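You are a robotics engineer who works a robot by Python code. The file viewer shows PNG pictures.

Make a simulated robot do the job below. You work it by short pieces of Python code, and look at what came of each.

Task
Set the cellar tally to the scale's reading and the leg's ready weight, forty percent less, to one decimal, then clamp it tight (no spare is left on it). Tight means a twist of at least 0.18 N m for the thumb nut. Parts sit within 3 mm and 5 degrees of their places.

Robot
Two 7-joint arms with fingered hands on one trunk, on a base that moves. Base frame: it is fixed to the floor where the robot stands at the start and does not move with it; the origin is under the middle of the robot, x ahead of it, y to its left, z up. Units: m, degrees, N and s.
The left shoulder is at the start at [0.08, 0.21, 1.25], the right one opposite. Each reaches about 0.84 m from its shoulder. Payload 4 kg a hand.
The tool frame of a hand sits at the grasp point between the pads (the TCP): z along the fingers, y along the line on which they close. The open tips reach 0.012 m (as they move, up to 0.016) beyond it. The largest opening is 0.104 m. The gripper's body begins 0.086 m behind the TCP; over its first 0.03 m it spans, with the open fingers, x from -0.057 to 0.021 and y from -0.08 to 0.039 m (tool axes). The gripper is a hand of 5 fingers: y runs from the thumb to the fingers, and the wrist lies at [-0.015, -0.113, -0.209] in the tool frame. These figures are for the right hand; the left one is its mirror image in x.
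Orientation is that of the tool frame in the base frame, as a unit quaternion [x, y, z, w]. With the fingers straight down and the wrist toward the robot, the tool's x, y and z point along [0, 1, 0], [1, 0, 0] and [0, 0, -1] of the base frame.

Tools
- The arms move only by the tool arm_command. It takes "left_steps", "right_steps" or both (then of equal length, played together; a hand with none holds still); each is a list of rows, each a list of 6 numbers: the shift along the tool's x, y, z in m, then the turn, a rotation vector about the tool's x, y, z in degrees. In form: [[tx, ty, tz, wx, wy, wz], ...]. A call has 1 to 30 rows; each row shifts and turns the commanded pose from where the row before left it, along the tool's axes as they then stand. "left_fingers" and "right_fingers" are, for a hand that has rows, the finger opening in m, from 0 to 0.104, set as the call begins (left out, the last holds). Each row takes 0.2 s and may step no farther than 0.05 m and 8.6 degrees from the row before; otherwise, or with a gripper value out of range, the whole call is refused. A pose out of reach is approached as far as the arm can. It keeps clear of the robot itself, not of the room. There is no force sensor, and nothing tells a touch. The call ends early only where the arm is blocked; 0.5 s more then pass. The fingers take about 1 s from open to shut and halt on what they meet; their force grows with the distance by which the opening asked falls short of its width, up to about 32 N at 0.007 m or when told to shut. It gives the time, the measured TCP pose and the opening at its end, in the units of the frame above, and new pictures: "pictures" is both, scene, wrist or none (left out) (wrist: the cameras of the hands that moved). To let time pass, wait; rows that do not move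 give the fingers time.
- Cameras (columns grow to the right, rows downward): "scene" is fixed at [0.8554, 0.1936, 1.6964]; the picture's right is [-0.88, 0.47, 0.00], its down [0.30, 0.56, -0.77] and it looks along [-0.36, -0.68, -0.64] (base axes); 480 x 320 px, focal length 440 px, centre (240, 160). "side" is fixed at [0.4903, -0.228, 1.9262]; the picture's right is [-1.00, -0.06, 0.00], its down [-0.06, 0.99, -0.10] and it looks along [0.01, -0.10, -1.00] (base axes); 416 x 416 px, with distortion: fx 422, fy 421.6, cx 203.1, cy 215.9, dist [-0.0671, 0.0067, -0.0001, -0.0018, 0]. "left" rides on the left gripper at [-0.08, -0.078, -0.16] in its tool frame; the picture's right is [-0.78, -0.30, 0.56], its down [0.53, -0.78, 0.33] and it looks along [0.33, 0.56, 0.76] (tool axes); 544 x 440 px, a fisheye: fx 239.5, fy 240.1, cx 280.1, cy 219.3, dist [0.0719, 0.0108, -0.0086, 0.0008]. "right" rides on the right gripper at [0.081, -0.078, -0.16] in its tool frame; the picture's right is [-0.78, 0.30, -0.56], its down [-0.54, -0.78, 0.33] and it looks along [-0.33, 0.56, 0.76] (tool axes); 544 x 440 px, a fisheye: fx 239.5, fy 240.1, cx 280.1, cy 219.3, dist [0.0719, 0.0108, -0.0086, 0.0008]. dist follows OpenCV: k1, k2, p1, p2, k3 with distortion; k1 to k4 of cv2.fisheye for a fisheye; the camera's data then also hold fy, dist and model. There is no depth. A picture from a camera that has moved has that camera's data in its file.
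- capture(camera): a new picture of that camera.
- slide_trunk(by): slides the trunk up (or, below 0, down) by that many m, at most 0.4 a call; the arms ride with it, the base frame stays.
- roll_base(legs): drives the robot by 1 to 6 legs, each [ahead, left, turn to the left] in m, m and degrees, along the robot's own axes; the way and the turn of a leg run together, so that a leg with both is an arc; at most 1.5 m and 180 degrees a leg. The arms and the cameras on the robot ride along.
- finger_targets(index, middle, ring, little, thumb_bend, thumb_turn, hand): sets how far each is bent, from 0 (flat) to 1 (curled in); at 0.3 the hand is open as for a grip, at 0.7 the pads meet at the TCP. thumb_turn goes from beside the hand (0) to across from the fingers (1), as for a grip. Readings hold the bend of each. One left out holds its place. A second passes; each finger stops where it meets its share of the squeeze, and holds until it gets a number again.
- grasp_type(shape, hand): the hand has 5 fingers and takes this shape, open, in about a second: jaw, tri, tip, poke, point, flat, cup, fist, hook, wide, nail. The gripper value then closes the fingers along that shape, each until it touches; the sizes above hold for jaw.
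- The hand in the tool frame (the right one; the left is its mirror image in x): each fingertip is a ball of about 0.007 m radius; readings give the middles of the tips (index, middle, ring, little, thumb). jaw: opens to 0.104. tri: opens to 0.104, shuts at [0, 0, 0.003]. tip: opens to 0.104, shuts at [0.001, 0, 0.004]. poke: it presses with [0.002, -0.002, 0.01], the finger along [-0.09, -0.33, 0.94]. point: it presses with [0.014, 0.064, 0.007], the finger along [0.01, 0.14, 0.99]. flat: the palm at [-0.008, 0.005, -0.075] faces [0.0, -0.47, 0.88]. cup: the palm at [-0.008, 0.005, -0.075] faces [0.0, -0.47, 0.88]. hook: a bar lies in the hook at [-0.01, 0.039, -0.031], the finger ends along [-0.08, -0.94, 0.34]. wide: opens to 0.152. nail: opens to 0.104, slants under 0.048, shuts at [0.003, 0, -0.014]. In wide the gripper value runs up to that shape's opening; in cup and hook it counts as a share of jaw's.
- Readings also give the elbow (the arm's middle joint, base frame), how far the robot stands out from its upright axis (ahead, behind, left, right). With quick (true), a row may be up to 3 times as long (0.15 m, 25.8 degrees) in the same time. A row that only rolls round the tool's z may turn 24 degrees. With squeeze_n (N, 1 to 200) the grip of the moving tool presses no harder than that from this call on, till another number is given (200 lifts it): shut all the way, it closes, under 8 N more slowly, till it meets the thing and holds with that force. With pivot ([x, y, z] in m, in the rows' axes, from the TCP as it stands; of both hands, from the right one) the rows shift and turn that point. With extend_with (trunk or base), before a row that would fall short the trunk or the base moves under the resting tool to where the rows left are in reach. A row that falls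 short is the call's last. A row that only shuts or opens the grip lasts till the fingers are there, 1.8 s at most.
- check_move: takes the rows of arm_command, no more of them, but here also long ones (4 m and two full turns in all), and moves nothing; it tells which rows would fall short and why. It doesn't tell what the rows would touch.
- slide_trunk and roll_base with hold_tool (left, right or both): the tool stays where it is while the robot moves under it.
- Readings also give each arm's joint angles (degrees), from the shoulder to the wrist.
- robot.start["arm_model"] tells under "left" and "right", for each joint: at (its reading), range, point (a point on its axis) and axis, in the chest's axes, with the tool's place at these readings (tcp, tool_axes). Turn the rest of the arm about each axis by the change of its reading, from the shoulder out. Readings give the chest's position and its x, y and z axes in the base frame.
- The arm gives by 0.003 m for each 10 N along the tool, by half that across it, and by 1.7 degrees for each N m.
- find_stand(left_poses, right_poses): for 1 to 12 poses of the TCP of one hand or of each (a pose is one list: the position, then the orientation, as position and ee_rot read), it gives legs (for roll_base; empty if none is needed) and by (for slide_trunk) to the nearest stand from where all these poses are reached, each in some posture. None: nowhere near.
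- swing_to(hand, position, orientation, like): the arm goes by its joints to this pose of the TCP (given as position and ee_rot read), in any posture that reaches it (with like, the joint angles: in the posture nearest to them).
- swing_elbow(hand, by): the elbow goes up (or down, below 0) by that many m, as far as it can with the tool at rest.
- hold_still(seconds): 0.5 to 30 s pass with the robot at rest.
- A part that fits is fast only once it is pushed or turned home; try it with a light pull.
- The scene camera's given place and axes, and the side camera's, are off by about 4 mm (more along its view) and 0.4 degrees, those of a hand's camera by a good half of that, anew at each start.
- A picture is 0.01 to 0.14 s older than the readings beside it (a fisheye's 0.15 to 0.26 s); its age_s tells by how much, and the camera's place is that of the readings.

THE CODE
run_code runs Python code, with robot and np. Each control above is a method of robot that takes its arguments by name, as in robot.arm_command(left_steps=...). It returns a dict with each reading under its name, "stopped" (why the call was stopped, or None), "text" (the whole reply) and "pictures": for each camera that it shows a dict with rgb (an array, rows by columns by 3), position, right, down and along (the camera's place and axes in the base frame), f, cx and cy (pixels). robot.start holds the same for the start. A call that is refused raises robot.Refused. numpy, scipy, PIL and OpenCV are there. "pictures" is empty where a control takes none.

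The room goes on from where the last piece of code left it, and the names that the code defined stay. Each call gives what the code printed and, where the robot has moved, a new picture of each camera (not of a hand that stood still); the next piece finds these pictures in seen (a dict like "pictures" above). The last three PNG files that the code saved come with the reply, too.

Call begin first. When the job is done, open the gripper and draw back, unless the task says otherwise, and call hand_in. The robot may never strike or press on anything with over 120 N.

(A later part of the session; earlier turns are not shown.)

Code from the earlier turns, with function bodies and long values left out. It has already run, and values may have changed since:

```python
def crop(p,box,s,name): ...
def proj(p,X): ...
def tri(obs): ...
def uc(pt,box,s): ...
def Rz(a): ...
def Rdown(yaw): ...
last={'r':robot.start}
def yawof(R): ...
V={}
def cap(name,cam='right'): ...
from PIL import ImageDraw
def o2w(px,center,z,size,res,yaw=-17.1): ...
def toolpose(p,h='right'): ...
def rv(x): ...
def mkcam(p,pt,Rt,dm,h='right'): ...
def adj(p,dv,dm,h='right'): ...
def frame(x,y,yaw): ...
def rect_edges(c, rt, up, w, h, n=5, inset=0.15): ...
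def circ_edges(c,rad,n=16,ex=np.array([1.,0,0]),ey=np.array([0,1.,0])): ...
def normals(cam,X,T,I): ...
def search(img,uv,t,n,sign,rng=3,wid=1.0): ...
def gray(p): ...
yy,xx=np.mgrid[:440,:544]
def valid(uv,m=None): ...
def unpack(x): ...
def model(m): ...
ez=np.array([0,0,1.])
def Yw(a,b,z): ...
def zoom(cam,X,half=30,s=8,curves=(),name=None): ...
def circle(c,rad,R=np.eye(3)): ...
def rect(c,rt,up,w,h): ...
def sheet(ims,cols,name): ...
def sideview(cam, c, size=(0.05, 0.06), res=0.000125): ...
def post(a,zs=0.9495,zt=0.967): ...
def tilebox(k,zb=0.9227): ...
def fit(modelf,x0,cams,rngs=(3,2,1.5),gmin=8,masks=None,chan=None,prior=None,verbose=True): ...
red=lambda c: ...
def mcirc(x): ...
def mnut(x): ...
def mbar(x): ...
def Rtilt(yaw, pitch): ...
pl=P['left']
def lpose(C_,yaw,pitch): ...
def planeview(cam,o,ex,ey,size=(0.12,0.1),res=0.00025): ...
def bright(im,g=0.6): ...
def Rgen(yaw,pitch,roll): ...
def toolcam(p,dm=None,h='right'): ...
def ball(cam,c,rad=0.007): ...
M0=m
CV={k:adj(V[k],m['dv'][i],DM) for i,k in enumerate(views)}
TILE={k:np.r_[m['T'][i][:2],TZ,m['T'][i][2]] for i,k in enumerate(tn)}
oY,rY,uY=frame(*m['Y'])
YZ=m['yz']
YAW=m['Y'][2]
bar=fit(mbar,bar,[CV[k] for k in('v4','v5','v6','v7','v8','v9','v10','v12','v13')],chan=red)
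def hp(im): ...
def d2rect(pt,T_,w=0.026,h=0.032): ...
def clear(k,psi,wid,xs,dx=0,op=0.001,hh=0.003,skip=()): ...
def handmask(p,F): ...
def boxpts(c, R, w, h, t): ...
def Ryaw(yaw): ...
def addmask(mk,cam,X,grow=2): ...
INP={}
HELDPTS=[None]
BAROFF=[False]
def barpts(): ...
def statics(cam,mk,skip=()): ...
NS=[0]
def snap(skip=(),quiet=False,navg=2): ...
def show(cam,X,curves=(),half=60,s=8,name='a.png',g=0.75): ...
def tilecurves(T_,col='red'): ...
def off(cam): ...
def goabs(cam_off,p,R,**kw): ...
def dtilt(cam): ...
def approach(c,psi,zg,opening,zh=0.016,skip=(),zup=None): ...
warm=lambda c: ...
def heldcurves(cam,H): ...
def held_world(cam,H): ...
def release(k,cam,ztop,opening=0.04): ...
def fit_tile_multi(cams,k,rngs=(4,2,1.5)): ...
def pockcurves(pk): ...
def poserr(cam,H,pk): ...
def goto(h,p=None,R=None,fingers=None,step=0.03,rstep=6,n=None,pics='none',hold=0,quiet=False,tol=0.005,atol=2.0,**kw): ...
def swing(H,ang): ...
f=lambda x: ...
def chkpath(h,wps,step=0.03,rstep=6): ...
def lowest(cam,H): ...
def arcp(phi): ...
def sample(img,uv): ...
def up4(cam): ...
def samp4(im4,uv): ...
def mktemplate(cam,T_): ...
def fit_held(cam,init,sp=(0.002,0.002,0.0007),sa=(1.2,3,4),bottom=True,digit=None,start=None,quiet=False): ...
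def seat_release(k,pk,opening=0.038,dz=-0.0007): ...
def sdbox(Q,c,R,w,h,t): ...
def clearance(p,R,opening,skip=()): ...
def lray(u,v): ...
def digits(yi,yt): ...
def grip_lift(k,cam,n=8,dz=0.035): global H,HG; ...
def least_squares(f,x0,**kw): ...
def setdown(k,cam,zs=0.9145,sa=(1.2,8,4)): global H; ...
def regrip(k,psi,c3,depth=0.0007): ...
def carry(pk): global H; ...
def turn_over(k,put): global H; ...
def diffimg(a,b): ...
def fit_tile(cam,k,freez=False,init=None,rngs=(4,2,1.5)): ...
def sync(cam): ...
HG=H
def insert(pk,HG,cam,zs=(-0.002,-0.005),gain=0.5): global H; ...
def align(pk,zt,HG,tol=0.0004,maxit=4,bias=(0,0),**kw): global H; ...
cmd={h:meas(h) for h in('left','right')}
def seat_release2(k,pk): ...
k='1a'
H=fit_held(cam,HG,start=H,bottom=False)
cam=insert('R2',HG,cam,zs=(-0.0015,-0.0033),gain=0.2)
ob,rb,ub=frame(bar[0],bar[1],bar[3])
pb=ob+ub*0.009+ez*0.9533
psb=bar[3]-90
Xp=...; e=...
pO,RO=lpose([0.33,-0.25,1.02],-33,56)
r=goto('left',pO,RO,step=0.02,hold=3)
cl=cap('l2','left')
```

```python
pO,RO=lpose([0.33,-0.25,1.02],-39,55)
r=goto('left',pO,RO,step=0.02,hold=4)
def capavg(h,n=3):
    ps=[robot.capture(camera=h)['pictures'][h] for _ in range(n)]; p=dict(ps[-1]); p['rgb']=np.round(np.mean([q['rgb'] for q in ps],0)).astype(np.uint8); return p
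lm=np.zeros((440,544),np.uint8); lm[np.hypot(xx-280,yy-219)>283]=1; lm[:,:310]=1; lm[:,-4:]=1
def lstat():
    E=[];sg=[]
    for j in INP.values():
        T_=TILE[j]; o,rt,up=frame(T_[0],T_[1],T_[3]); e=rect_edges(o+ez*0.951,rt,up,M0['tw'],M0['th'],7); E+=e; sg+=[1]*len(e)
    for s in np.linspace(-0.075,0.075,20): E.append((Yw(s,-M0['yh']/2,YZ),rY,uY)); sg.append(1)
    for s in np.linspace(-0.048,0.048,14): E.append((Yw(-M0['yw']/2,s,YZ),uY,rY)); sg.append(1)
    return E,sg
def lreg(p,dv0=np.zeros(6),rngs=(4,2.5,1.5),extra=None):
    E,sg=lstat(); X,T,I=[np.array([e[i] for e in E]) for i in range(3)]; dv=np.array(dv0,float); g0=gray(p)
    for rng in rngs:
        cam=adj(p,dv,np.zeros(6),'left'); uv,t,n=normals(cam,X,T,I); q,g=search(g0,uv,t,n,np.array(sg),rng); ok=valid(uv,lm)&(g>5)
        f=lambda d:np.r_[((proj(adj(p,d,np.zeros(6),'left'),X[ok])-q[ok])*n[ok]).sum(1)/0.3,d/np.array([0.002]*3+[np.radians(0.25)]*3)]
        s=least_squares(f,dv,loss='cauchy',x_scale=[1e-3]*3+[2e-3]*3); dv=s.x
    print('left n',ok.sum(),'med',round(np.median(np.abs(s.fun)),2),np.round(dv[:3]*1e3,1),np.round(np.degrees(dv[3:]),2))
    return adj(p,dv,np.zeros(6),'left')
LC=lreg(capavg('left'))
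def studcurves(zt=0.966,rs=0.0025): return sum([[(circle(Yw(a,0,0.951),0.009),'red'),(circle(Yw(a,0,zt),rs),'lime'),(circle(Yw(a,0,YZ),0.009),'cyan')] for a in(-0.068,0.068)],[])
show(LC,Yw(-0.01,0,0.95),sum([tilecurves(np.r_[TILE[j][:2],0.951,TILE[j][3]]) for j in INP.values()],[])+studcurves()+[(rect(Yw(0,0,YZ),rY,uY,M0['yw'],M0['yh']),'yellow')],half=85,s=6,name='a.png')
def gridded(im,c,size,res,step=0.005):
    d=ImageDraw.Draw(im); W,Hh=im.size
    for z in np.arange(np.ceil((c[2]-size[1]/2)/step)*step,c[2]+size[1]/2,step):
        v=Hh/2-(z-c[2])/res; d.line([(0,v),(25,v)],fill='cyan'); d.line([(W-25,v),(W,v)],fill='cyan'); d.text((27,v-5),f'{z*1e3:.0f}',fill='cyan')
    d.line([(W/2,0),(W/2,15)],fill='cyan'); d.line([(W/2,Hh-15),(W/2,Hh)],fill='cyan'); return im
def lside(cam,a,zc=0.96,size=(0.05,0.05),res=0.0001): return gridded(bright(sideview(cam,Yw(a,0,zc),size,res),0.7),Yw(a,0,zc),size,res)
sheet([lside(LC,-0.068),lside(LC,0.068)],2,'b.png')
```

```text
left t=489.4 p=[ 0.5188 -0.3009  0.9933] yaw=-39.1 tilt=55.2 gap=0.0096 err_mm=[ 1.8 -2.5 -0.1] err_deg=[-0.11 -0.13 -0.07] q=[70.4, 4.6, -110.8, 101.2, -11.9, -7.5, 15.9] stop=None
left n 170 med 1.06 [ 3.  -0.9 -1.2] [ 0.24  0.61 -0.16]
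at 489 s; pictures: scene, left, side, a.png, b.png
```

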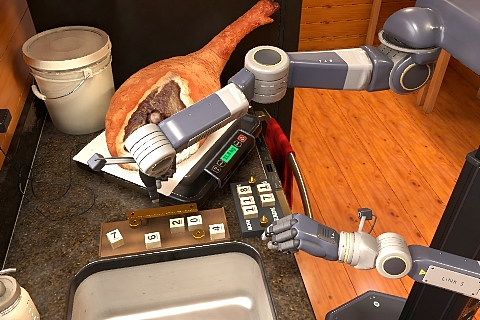

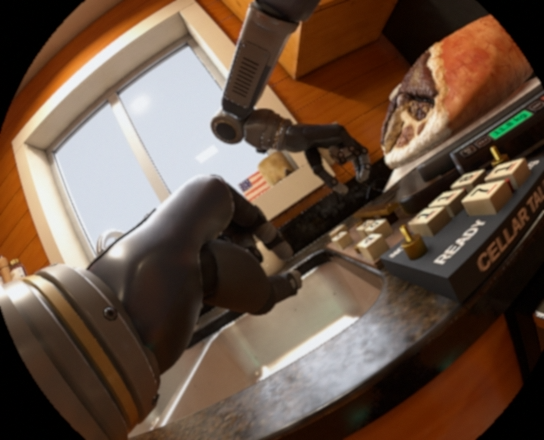

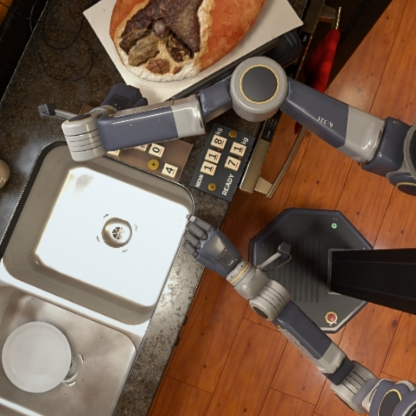

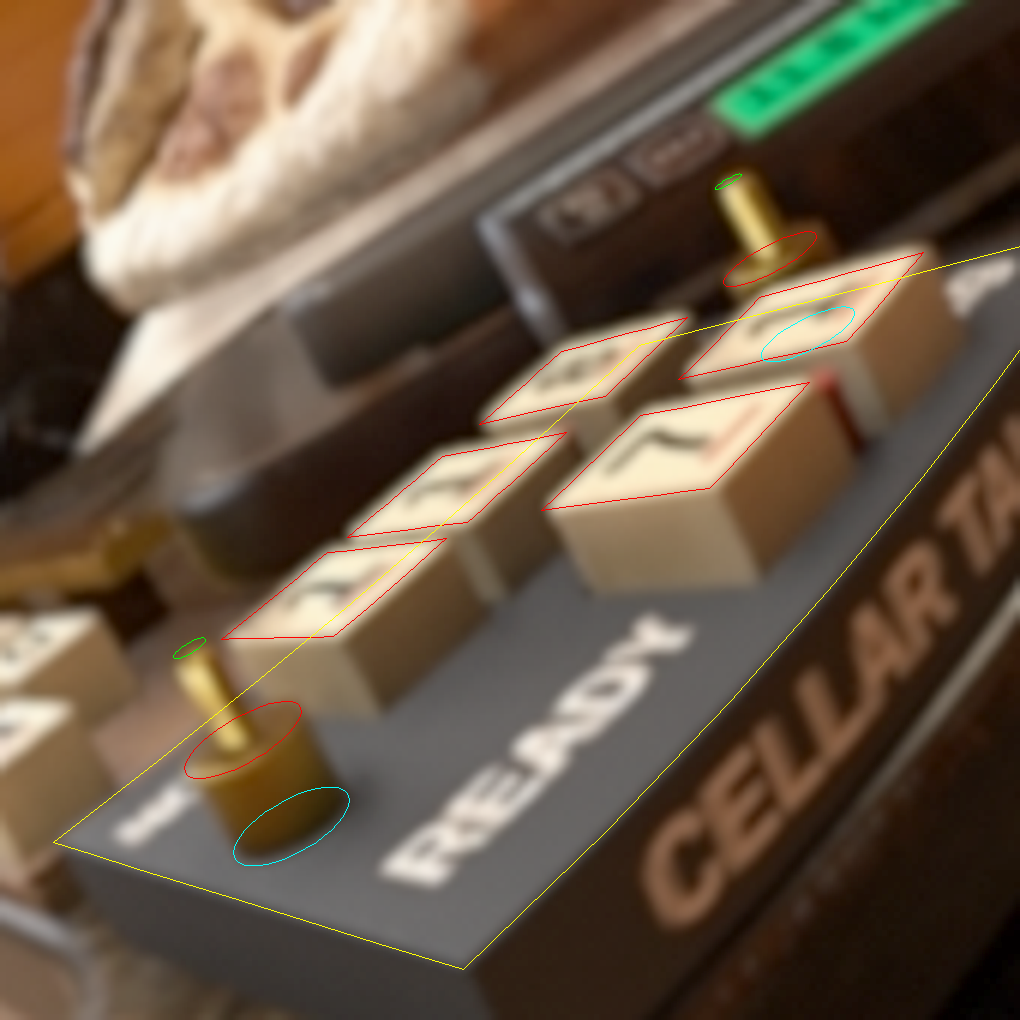

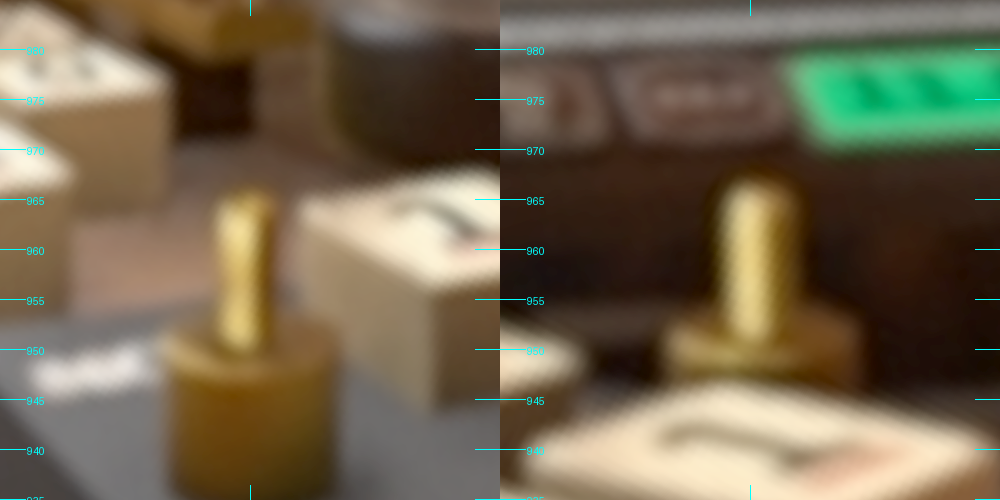

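```python
def lreg(p,dv0=np.zeros(6),rngs=(3,2.5,2,1.5),use=None):
    E,sg=lstat(); X,T,I=[np.array([e[i] for e in E]) for i in range(3)]; dv=np.array(dv0,float); g0=gray(p)
    for it,rng in enumerate(rngs):
        cam=adj(p,dv,np.zeros(6),'left'); uv,t,n=normals(cam,X,T,I); q,g=search(g0,uv,t,n,np.array(sg),rng); ok=valid(uv,lm)&(g>5)
        if use is not None: ok&=use(X)
        f=lambda d:np.r_[((proj(adj(p,d,np.zeros(6),'left'),X[ok])-q[ok])*n[ok]).sum(1)/0.3,d/np.array([0.004]*3+[np.radians(0.5)]*3)]
        s=least_squares(f,dv,loss='linear' if it<2 else 'soft_l1',x_scale=[1e-3]*3+[2e-3]*3); dv=s.x
    print('left n',ok.sum(),'med',round(np.median(np.abs(s.fun)),2),np.round(dv[:3]*1e3,1),np.round(np.degrees(dv[3:]),2))
    c=adj(p,dv,np.zeros(6),'left'); c['dv']=dv; return c
lp=capavg('left'); LC=lreg(lp); print(LC['position'])
ZS=0.9652
show(LC,Yw(-0.01,0,0.95),sum([tilecurves(np.r_[TILE[j][:2],0.951,TILE[j][3]]) for j in INP.values()],[])+studcurves(ZS)+[(rect(Yw(0,0,YZ),rY,uY,M0['yw'],M0['yh']),'yellow')],half=85,s=6,name='a.png')
r=goto('right',pb+ez*0.022,psb,step=0.01,hold=3); print(r['right_fingertips'])
cam=snap(); O=off(cam); t0=dtilt(cam)
def barcurves(c,R): return [(rect(c,R[:,0],R[:,1],.022,.16),'red'),(rect(c-R[:,2]*.005,R[:,0],R[:,1],.022,.16),'cyan')]+[(circle(c+s*.068*R[:,1],.0032,R),'lime') for s in(-1,1)]
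show(cam,np.array(bar[:3])+ub*0.03,barcurves(np.array(bar[:3]),Ryaw(bar[3])),half=80,s=6,name='b.png')
```

```text
left n 170 med 1.36 [ 2.6 -0.8  0. ] [0.74 0.55 0.07]
[ 0.3336 -0.2534  1.0243]
right t=490.9 p=[ 0.6812 -0.528   0.9748] yaw=-108.2 tilt=0.3 gap=0.029 err_mm=[ 1.3 -0.7 -0.5] err_deg=[-0.21  0.15  0.01] q=[15.2, 85.9, -99.9, 27.8, 64.8, -101.0, 119.7] stop=None
[[0.0095, 0.0208, 0.0039], [-0.0093, 0.0208, 0.0036], [-0.0253, -0.007, -0.0555], [-0.0351, -0.009, -0.062], [-0.0003, -0.0222, 0.0028]]
s161 n=104 med=0.34 vis-cmd mm=[ 1.36 -3.12  0.5 ] deg=[-0.25  0.3   0.33] dv=[-0.6 -1.6 -0.7]
at 491 s; pictures: scene, right, side, a.png, b.png
```

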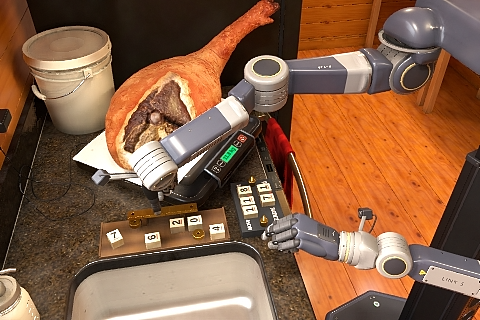

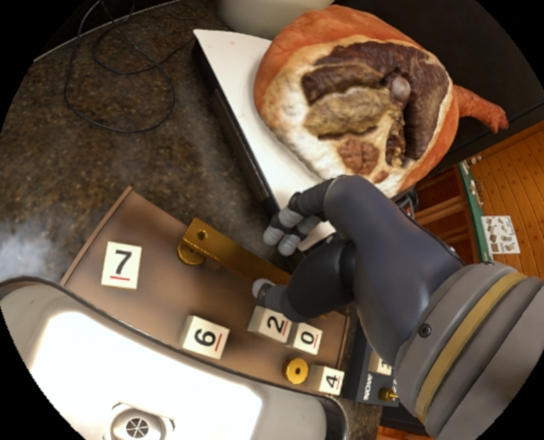

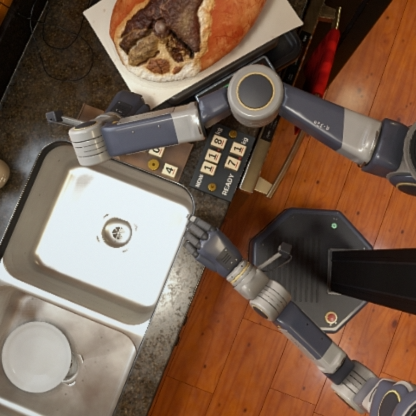

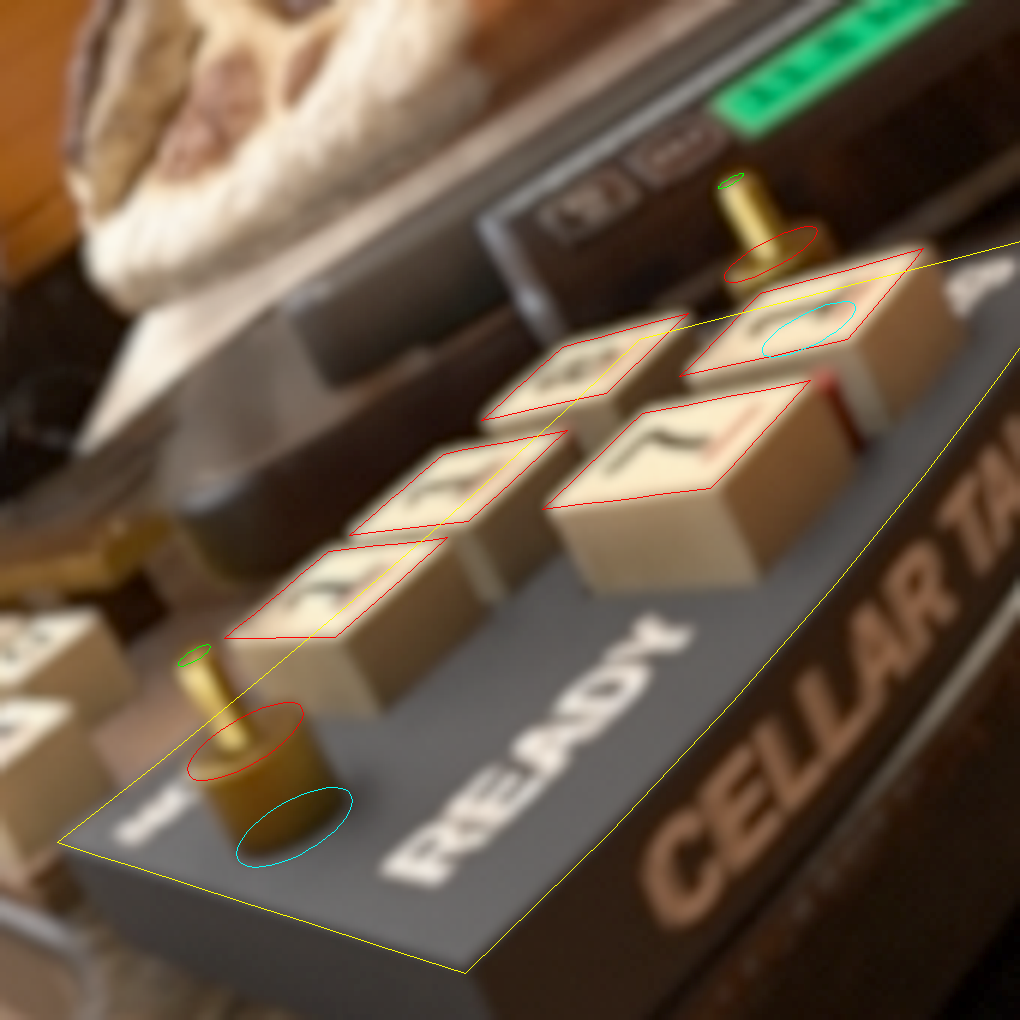

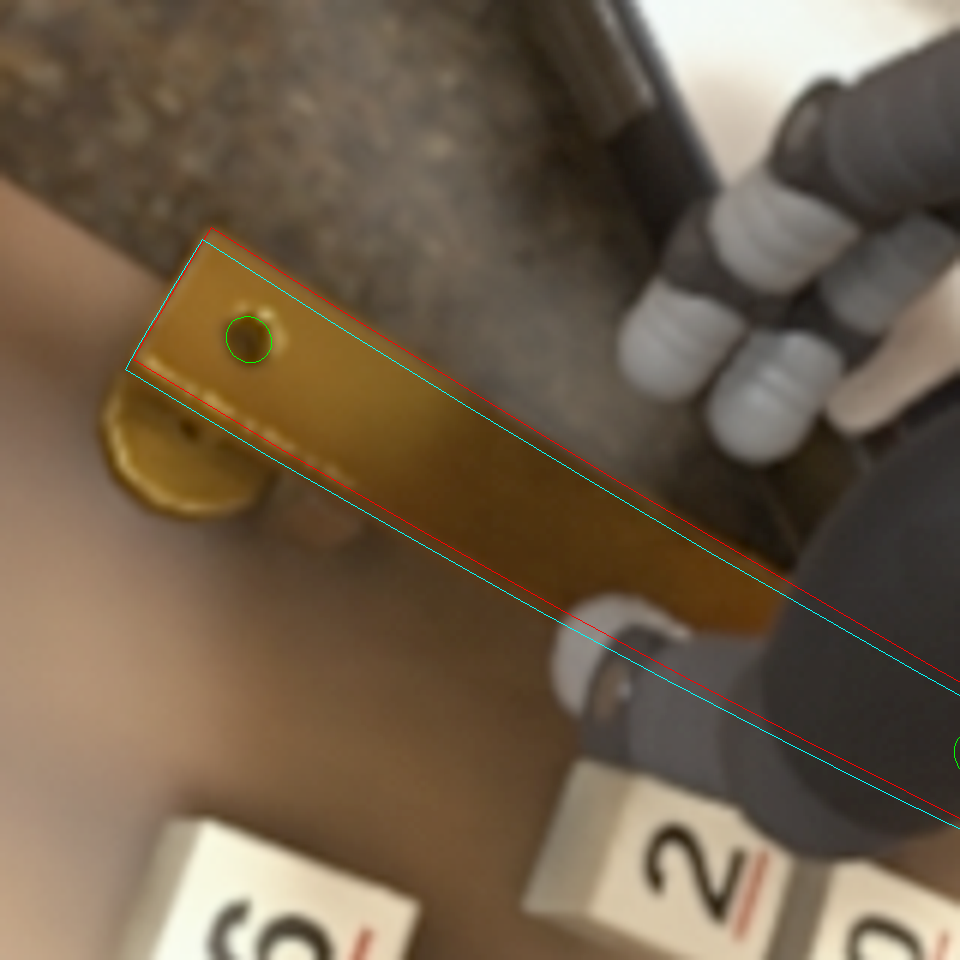

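```python
r=goabs(O,pb+ez*0.006-Rdown(psb)[:,1]*0.0003,psb,step=0.004,hold=3,quiet=True); cam=snap(); print(np.round((cam['tool'][0]-pb)@Rdown(psb)*1e3,2),np.round(dtilt(cam)-t0,2))
O2=off(cam); O=((O[0]+O2[0])/2,O2[1])
r=goabs(O,pb-Rdown(psb)[:,1]*0.0003,psb,step=0.002,hold=3,quiet=True); cam=snap(); print(np.round((cam['tool'][0]-pb)@Rdown(psb)*1e3,2),np.round(dtilt(cam)-t0,2),yawof(cam['tool'][1])-psb,r['right_fingertips'])
show(cam,np.array(bar[:3])+ub*0.02,barcurves(np.array(bar[:3]),Ryaw(bar[3])),half=80,s=6,name='b.png')
lp=capavg('left'); show(adj(lp,LC['dv'],np.zeros(6),'left'),pb,[],half=35,s=12,name='a.png',g=0.55)
```

```text
s162 n=90 med=0.34 vis-cmd mm=[ 1.99 -2.61  1.28] deg=[-0.18  0.04  0.11] dv=[ 1.5 -0.6  0.7]
[ 0.44 -0.98 -6.78] [ 0.06 -0.25 -0.22]
s163 n=89 med=0.33 vis-cmd mm=[ 1.25 -2.21  0.71] deg=[-0.08 -0.18 -0.15] dv=[ 0.3  0.6 -0.1]
[-0.6  -0.79  0.19] [ 0.17 -0.48 -0.48] -0.2615713865622098 [[0.0095, 0.0208, 0.0039], [-0.0093, 0.0208, 0.0036], [-0.0253, -0.007, -0.0555], [-0.0351, -0.009, -0.062], [-0.0003, -0.0222, 0.0028]]
at 495 s; pictures: scene, right, side, b.png, a.png
```

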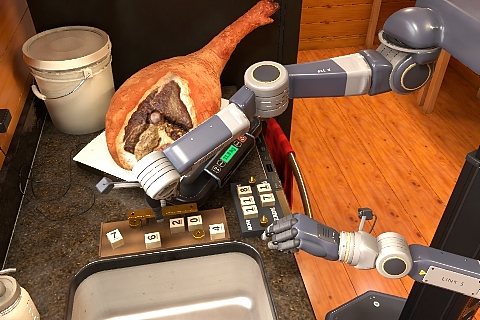

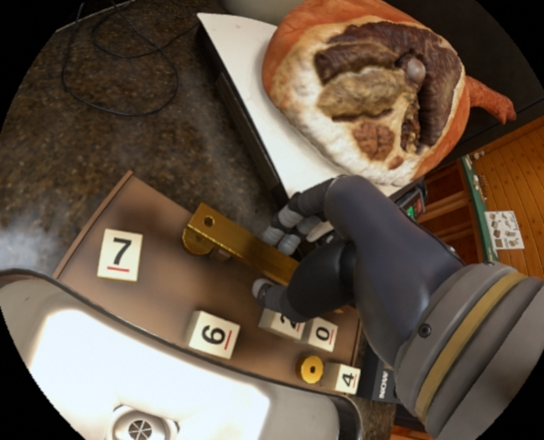

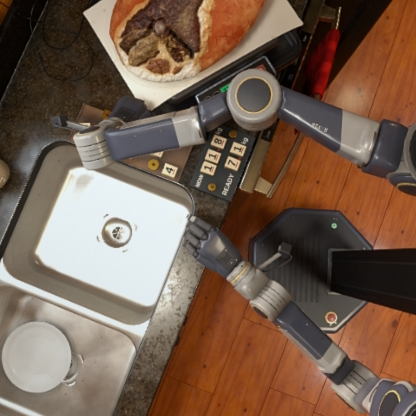

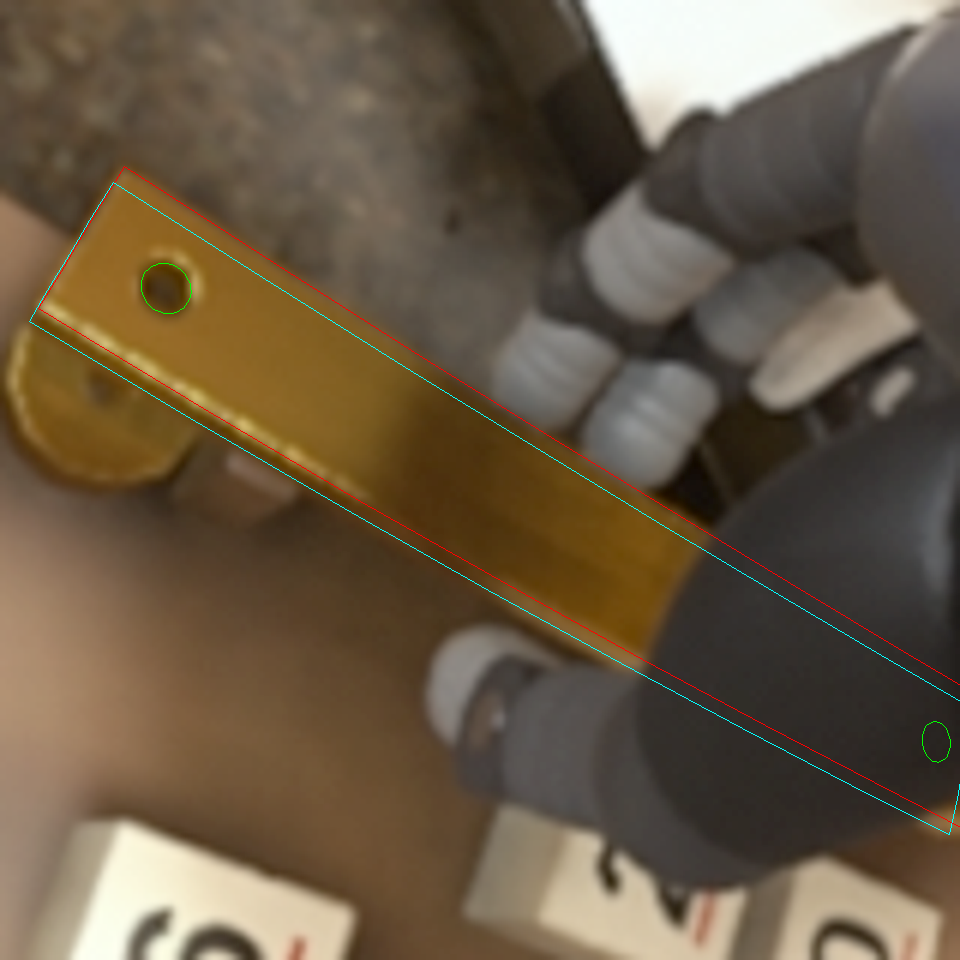

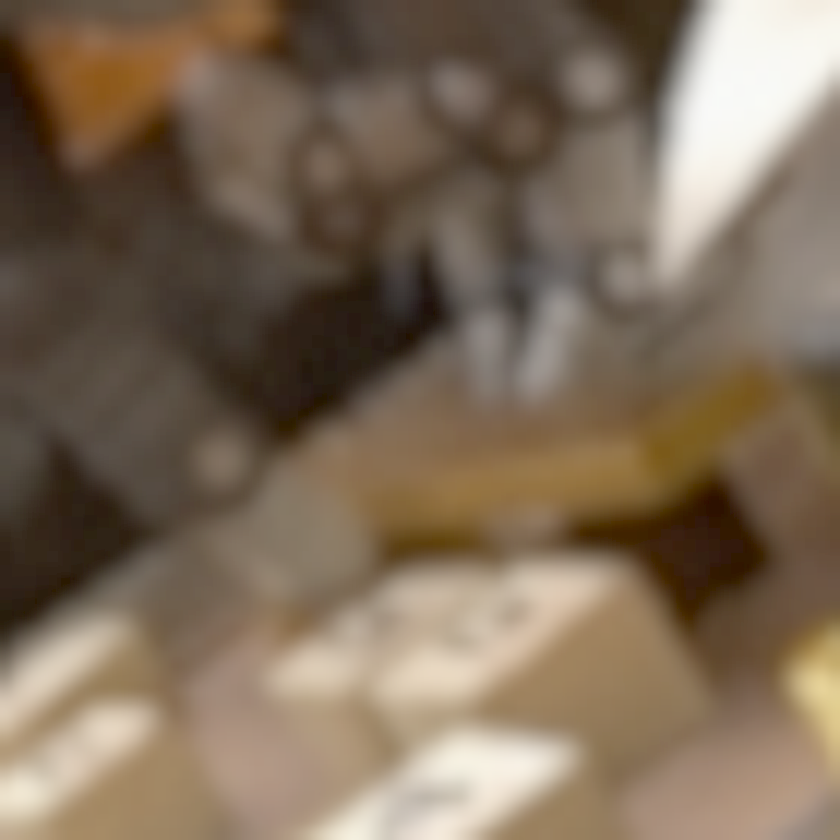

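```python
pt,Rt=cam['tool']; BG=(Rt.T@(np.array(bar[:3])-pt),Rt.T@Ryaw(bar[3])); print(BG)
r=goto('right',fingers=0.0,squeeze_n=14,hold=6); print(r['right_fingertips'])
BAROFF[0]=True; HELDPTS[0]=boxpts(*BG,.0225,.16,.005)
def heldbar(cam,B): pt,Rt=cam['tool']; return pt+Rt@B[0],Rt@B[1]
c1=snap()
r=goto('right',cmd['right'][0]+ez*0.008,step=0.002,hold=3); c2=snap()
sheet([show(c,heldbar(c,BG)[0]+ub*0.03,barcurves(*heldbar(c,BG)),half=65,s=4,name=None) for c in(c1,c2)],2,'b.png')
lp=capavg('left'); show(adj(lp,LC['dv'],np.zeros(6),'left'),pb,[],half=35,s=12,name='a.png',g=0.55)
```

```text
(array([-0.0084,  0.0008,  0.0009]), array([[ 0.0046,  1.    ,  0.0032],
       [ 1.    , -0.0046, -0.003 ],
       [-0.003 ,  0.0032, -1.    ]]))
right t=497.3 p=[ 0.6797 -0.5243  0.9533] yaw=-108.6 tilt=0.3 gap=0.016 err_mm=[ 1.4 -0.1  0.9] err_deg=[ 0.02 -0.11 -0.33] q=[15.0, 83.5, -99.4, 27.6, 63.9, -99.3, 121.6] stop=None
[[0.0093, 0.0153, 0.0039], [-0.0089, 0.0152, 0.0042], [-0.0247, -0.0051, -0.0653], [-0.037, -0.0056, -0.0699], [-0.0004, -0.0161, 0.0038]]
s164 n=91 med=0.34 vis-cmd mm=[ 1.19 -2.25  0.9 ] deg=[-0.1  -0.21 -0.1 ] dv=[0.3 0.5 0. ]
right t=498.8 p=[ 0.6777 -0.5258  0.9598] yaw=-108.6 tilt=0.4 gap=0.0153 err_mm=[-0.6 -1.6 -0.6] err_deg=[ 0.17  0.1  -0.33] q=[15.1, 84.4, -99.6, 27.6, 64.7, -100.1, 120.9] stop=None
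s165 n=94 med=0.35 vis-cmd mm=[ 1.04 -2.67  0.78] deg=[ 0.07  0.21 -0.1 ] dv=[ 0.9 -0.1  0.6]
at 499 s; pictures: scene, right, side, b.png, a.png
```

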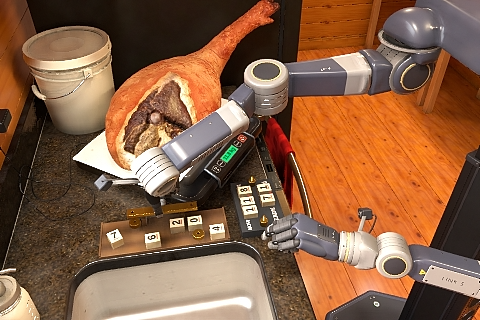

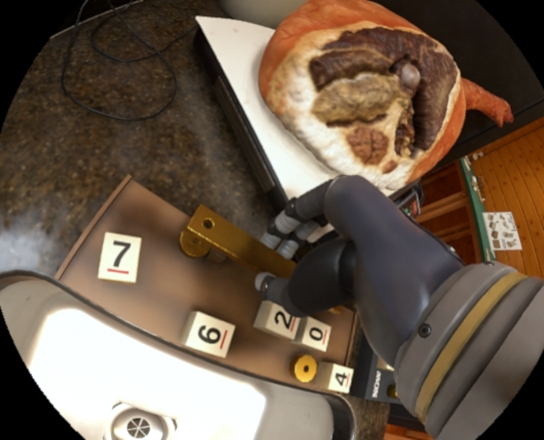

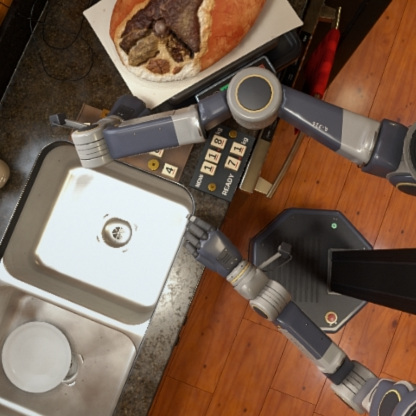

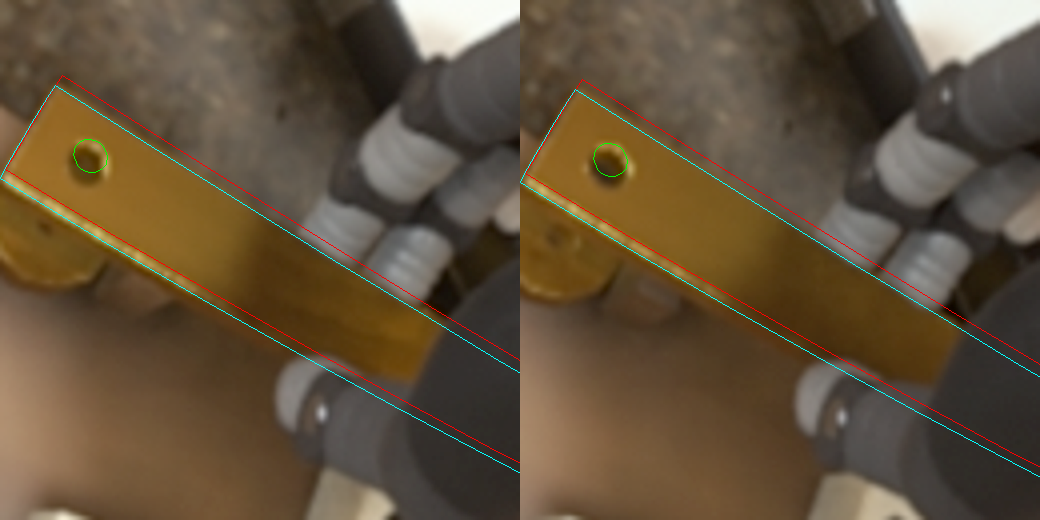

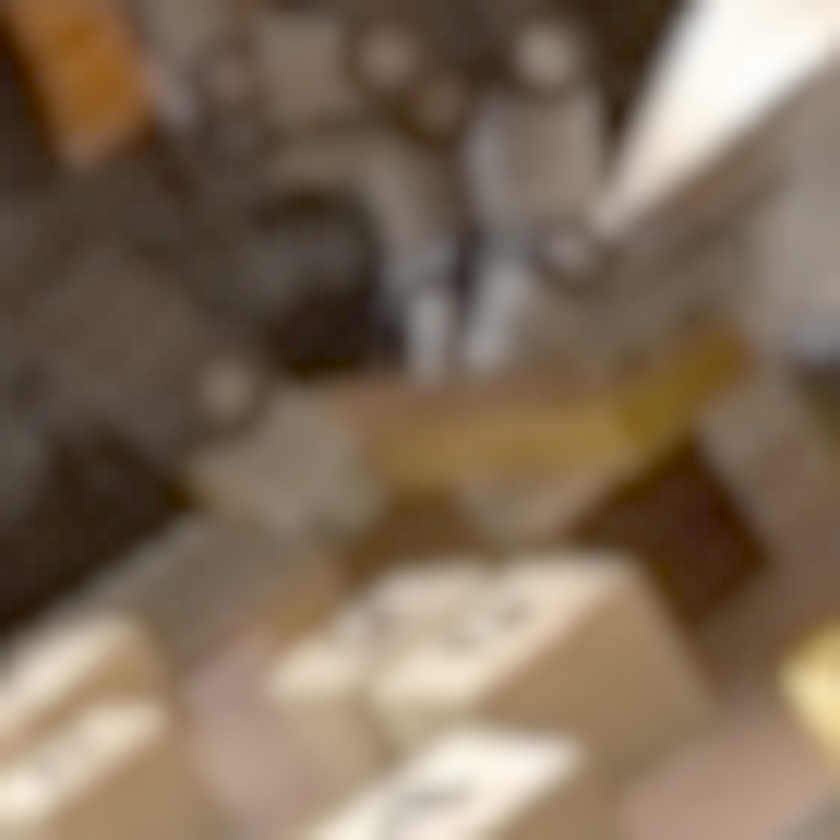

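```python
r=goto('right',[*cmd['right'][0][:2],1.015],step=0.008,quiet=True)
r=goto('right',[0.58,-0.46,1.02],psb+10,step=0.012,quiet=True)
r=goto('right',[0.54,-0.45,1.02],YAW,step=0.012,rstep=4,hold=1); 
r=goto('right',Yw(-0.0085,0,1.015),YAW,step=0.01,hold=3)
cam=snap(); sync(cam)
r=goto('right',Yw(-0.0085,0,0.985),YAW,step=0.006,hold=4)
cam=snap(); lp=capavg('left'); LCn=adj(lp,LC['dv'],np.zeros(6),'left')
show(cam,Yw(-0.04,0,0.97),barcurves(*heldbar(cam,BG))+studcurves(ZS),half=75,s=6,name='b.png')
show(LCn,Yw(-0.01,0,0.965),barcurves(*heldbar(cam,BG)),half=85,s=6,name='a.png',g=0.6)
```

```text
right t=507.8 p=[ 0.5401 -0.4504  1.021 ] yaw=-18.4 tilt=0.1 gap=0.0153 err_mm=[ 0.1 -0.4  1. ] err_deg=[ 0.09  0.07 -0.24] q=[60.9, 98.9, -100.3, 113.3, 56.5, -67.3, 81.5] stop=None
right t=510.4 p=[ 0.4606 -0.4446  1.0153] yaw=-18.4 tilt=0.1 gap=0.0153 err_mm=[ 1.  -0.9  0.3] err_deg=[ 0.09  0.07 -0.24] q=[68.8, 99.6, -102.0, 130.0, 51.1, -71.0, 90.5] stop=None
s166 n=127 med=0.68 vis-cmd mm=[-0.25 -0.13  0.29] deg=[ 0.28 -0.26 -0.17] dv=[-0.2 -0.8 -1.3]
right t=512.5 p=[ 0.4595 -0.4444  0.9854] yaw=-18.0 tilt=0.5 gap=0.0153 err_mm=[-0.1 -0.7  0.4] err_deg=[-0.18  0.44  0.17] q=[67.5, 95.6, -108.4, 128.7, 43.8, -69.8, 92.4] stop=None
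s167 n=125 med=0.67 vis-cmd mm=[-0.47 -0.52  0.64] deg=[-0.1   0.25  0.32] dv=[-0.8  1.2 -0. ]
at 513 s; pictures: scene, right, side, b.png, a.png
```

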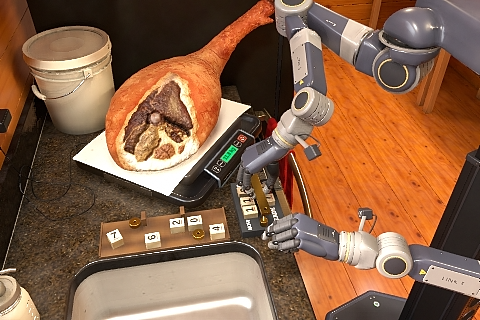

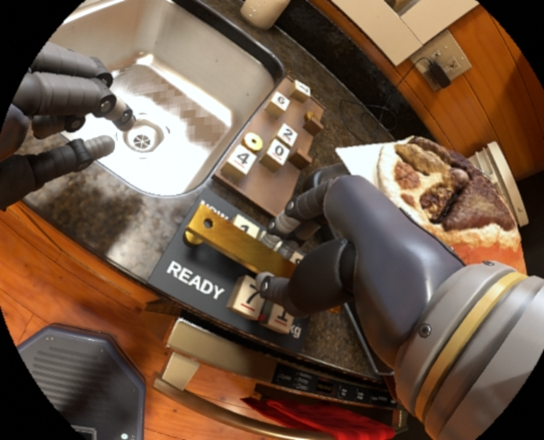

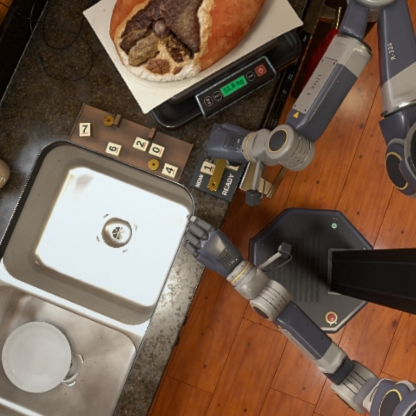

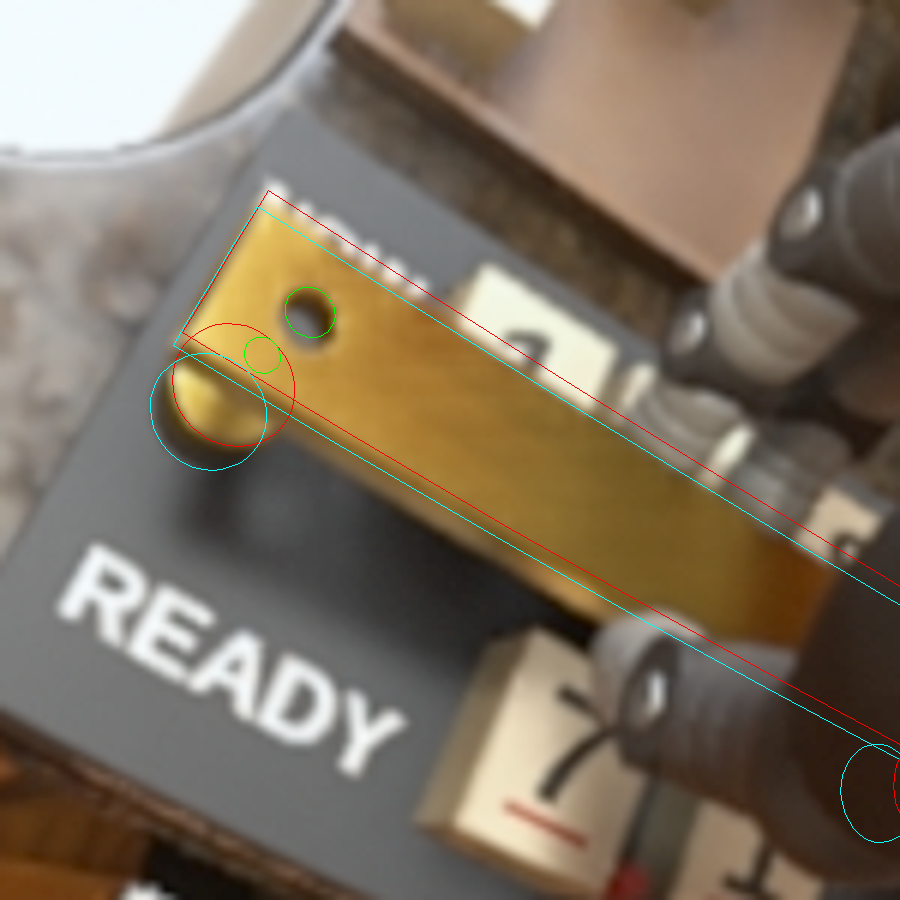

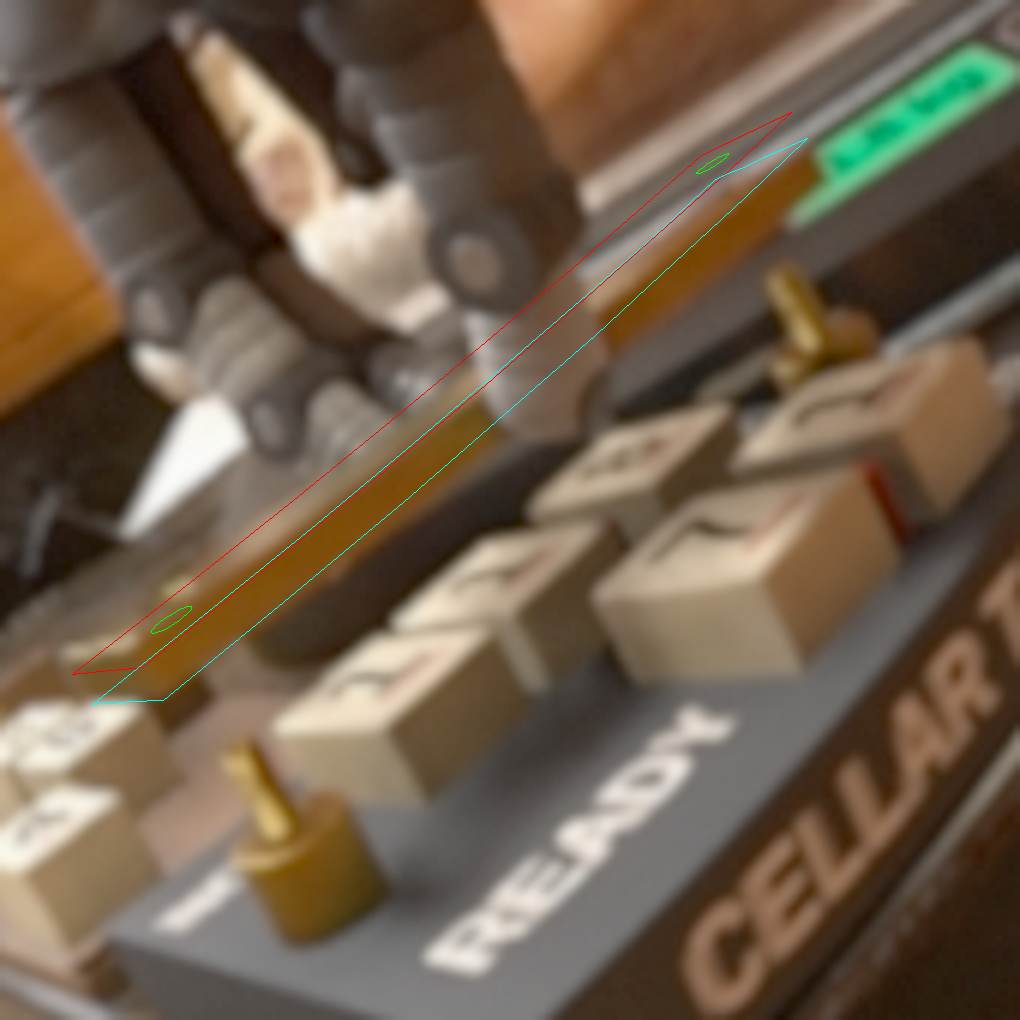

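```python
r=goto('right',fingers=0.0,squeeze_n=24,hold=5); print(r['right_fingertips'])
def lstat(cpos=None):
    cpos=LC['position']; E=[];sg=[]
    for j in INP.values():
        T_=TILE[j]; o,rt,up=frame(T_[0],T_[1],T_[3]); e=rect_edges(o+ez*0.951,rt,up,M0['tw'],M0['th'],4); E+=e; sg+=[1]*len(e)
    for s in np.linspace(-0.075,0.075,14): E.append((Yw(s,-M0['yh']/2,YZ),rY,uY)); sg.append(1)
    for s in np.linspace(-0.048,0.048,10): E.append((Yw(-M0['yw']/2,s,YZ),uY,rY)); sg.append(1)
    for a in(-0.068,0.068):
        d=Yw(a,0,0)-cpos; d[2]=0; d/=np.linalg.norm(d); side=np.array([d[1],-d[0],0])
        for s in(-1,1):
            for z in np.linspace(0.9555,0.963,8): E.append((Yw(a,0,z)+s*side*0.0027,ez,-s*side)); sg.append(1)
            for z in np.linspace(*((0.939,0.949) if a<0 else (0.9475,0.950)),8 if a<0 else 3): E.append((Yw(a,0,z)+s*side*0.009,ez,-s*side)); sg.append(0)
    for j,cs in(('1c',[(-1,-1)]),('7',[(-1,1),(-1,-1),(1,-1)]),('1a',[(1,-1)])):
        T_=TILE[j]; o,rt,up=frame(T_[0],T_[1],T_[3])
        for a,b in cs:
            for z in np.linspace(0.939,0.948,6): E.append((o+a*rt*.013+b*up*.016+ez*z,ez,rY)); sg.append(0)
    return E,sg
lp0=LC; lpraw=capavg('left')
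LC=lreg(dict(lpraw,rgb=lp0['rgb']),LC['dv']); print(LC['position'])
show(LC,Yw(-0.01,0,0.95),sum([tilecurves(np.r_[TILE[j][:2],0.951,TILE[j][3]]) for j in INP.values()],[])+studcurves(ZS)+[(rect(Yw(0,0,YZ),rY,uY,M0['yw'],M0['yh']),'yellow')],half=85,s=6,name='a.png')
cam=snap()
sheet([show(toolcam(V[s_]),[0.045,0,0],barcurves(*BG),half=60,s=4,name=None) for s_ in('s165','s166','s167',f's{NS[0]}')],2,'b.png')
```

```text
right t=513.8 p=[ 0.4595 -0.4444  0.9855] yaw=-18.0 tilt=0.5 gap=0.0135 err_mm=[-0.1 -0.7  0.5] err_deg=[-0.18  0.44  0.17] q=[67.5, 95.6, -108.4, 128.7, 43.8, -69.8, 92.4] stop=None
[[0.0085, 0.0141, 0.0034], [-0.0089, 0.0152, 0.0042], [-0.0247, -0.0044, -0.0648], [-0.037, -0.0056, -0.0699], [-0.0004, -0.0161, 0.0038]]
left n 175 med 1.3 [ 4.9 -1.9 -1.1] [ 0.43  0.35 -0.31]
[ 0.3356 -0.253   1.0226]
s168 n=128 med=0.64 vis-cmd mm=[-0.46 -0.49  0.64] deg=[-0.1   0.26  0.31] dv=[-0.8  1.2 -0.1]
at 514 s; pictures: scene, side, a.png, b.png
```

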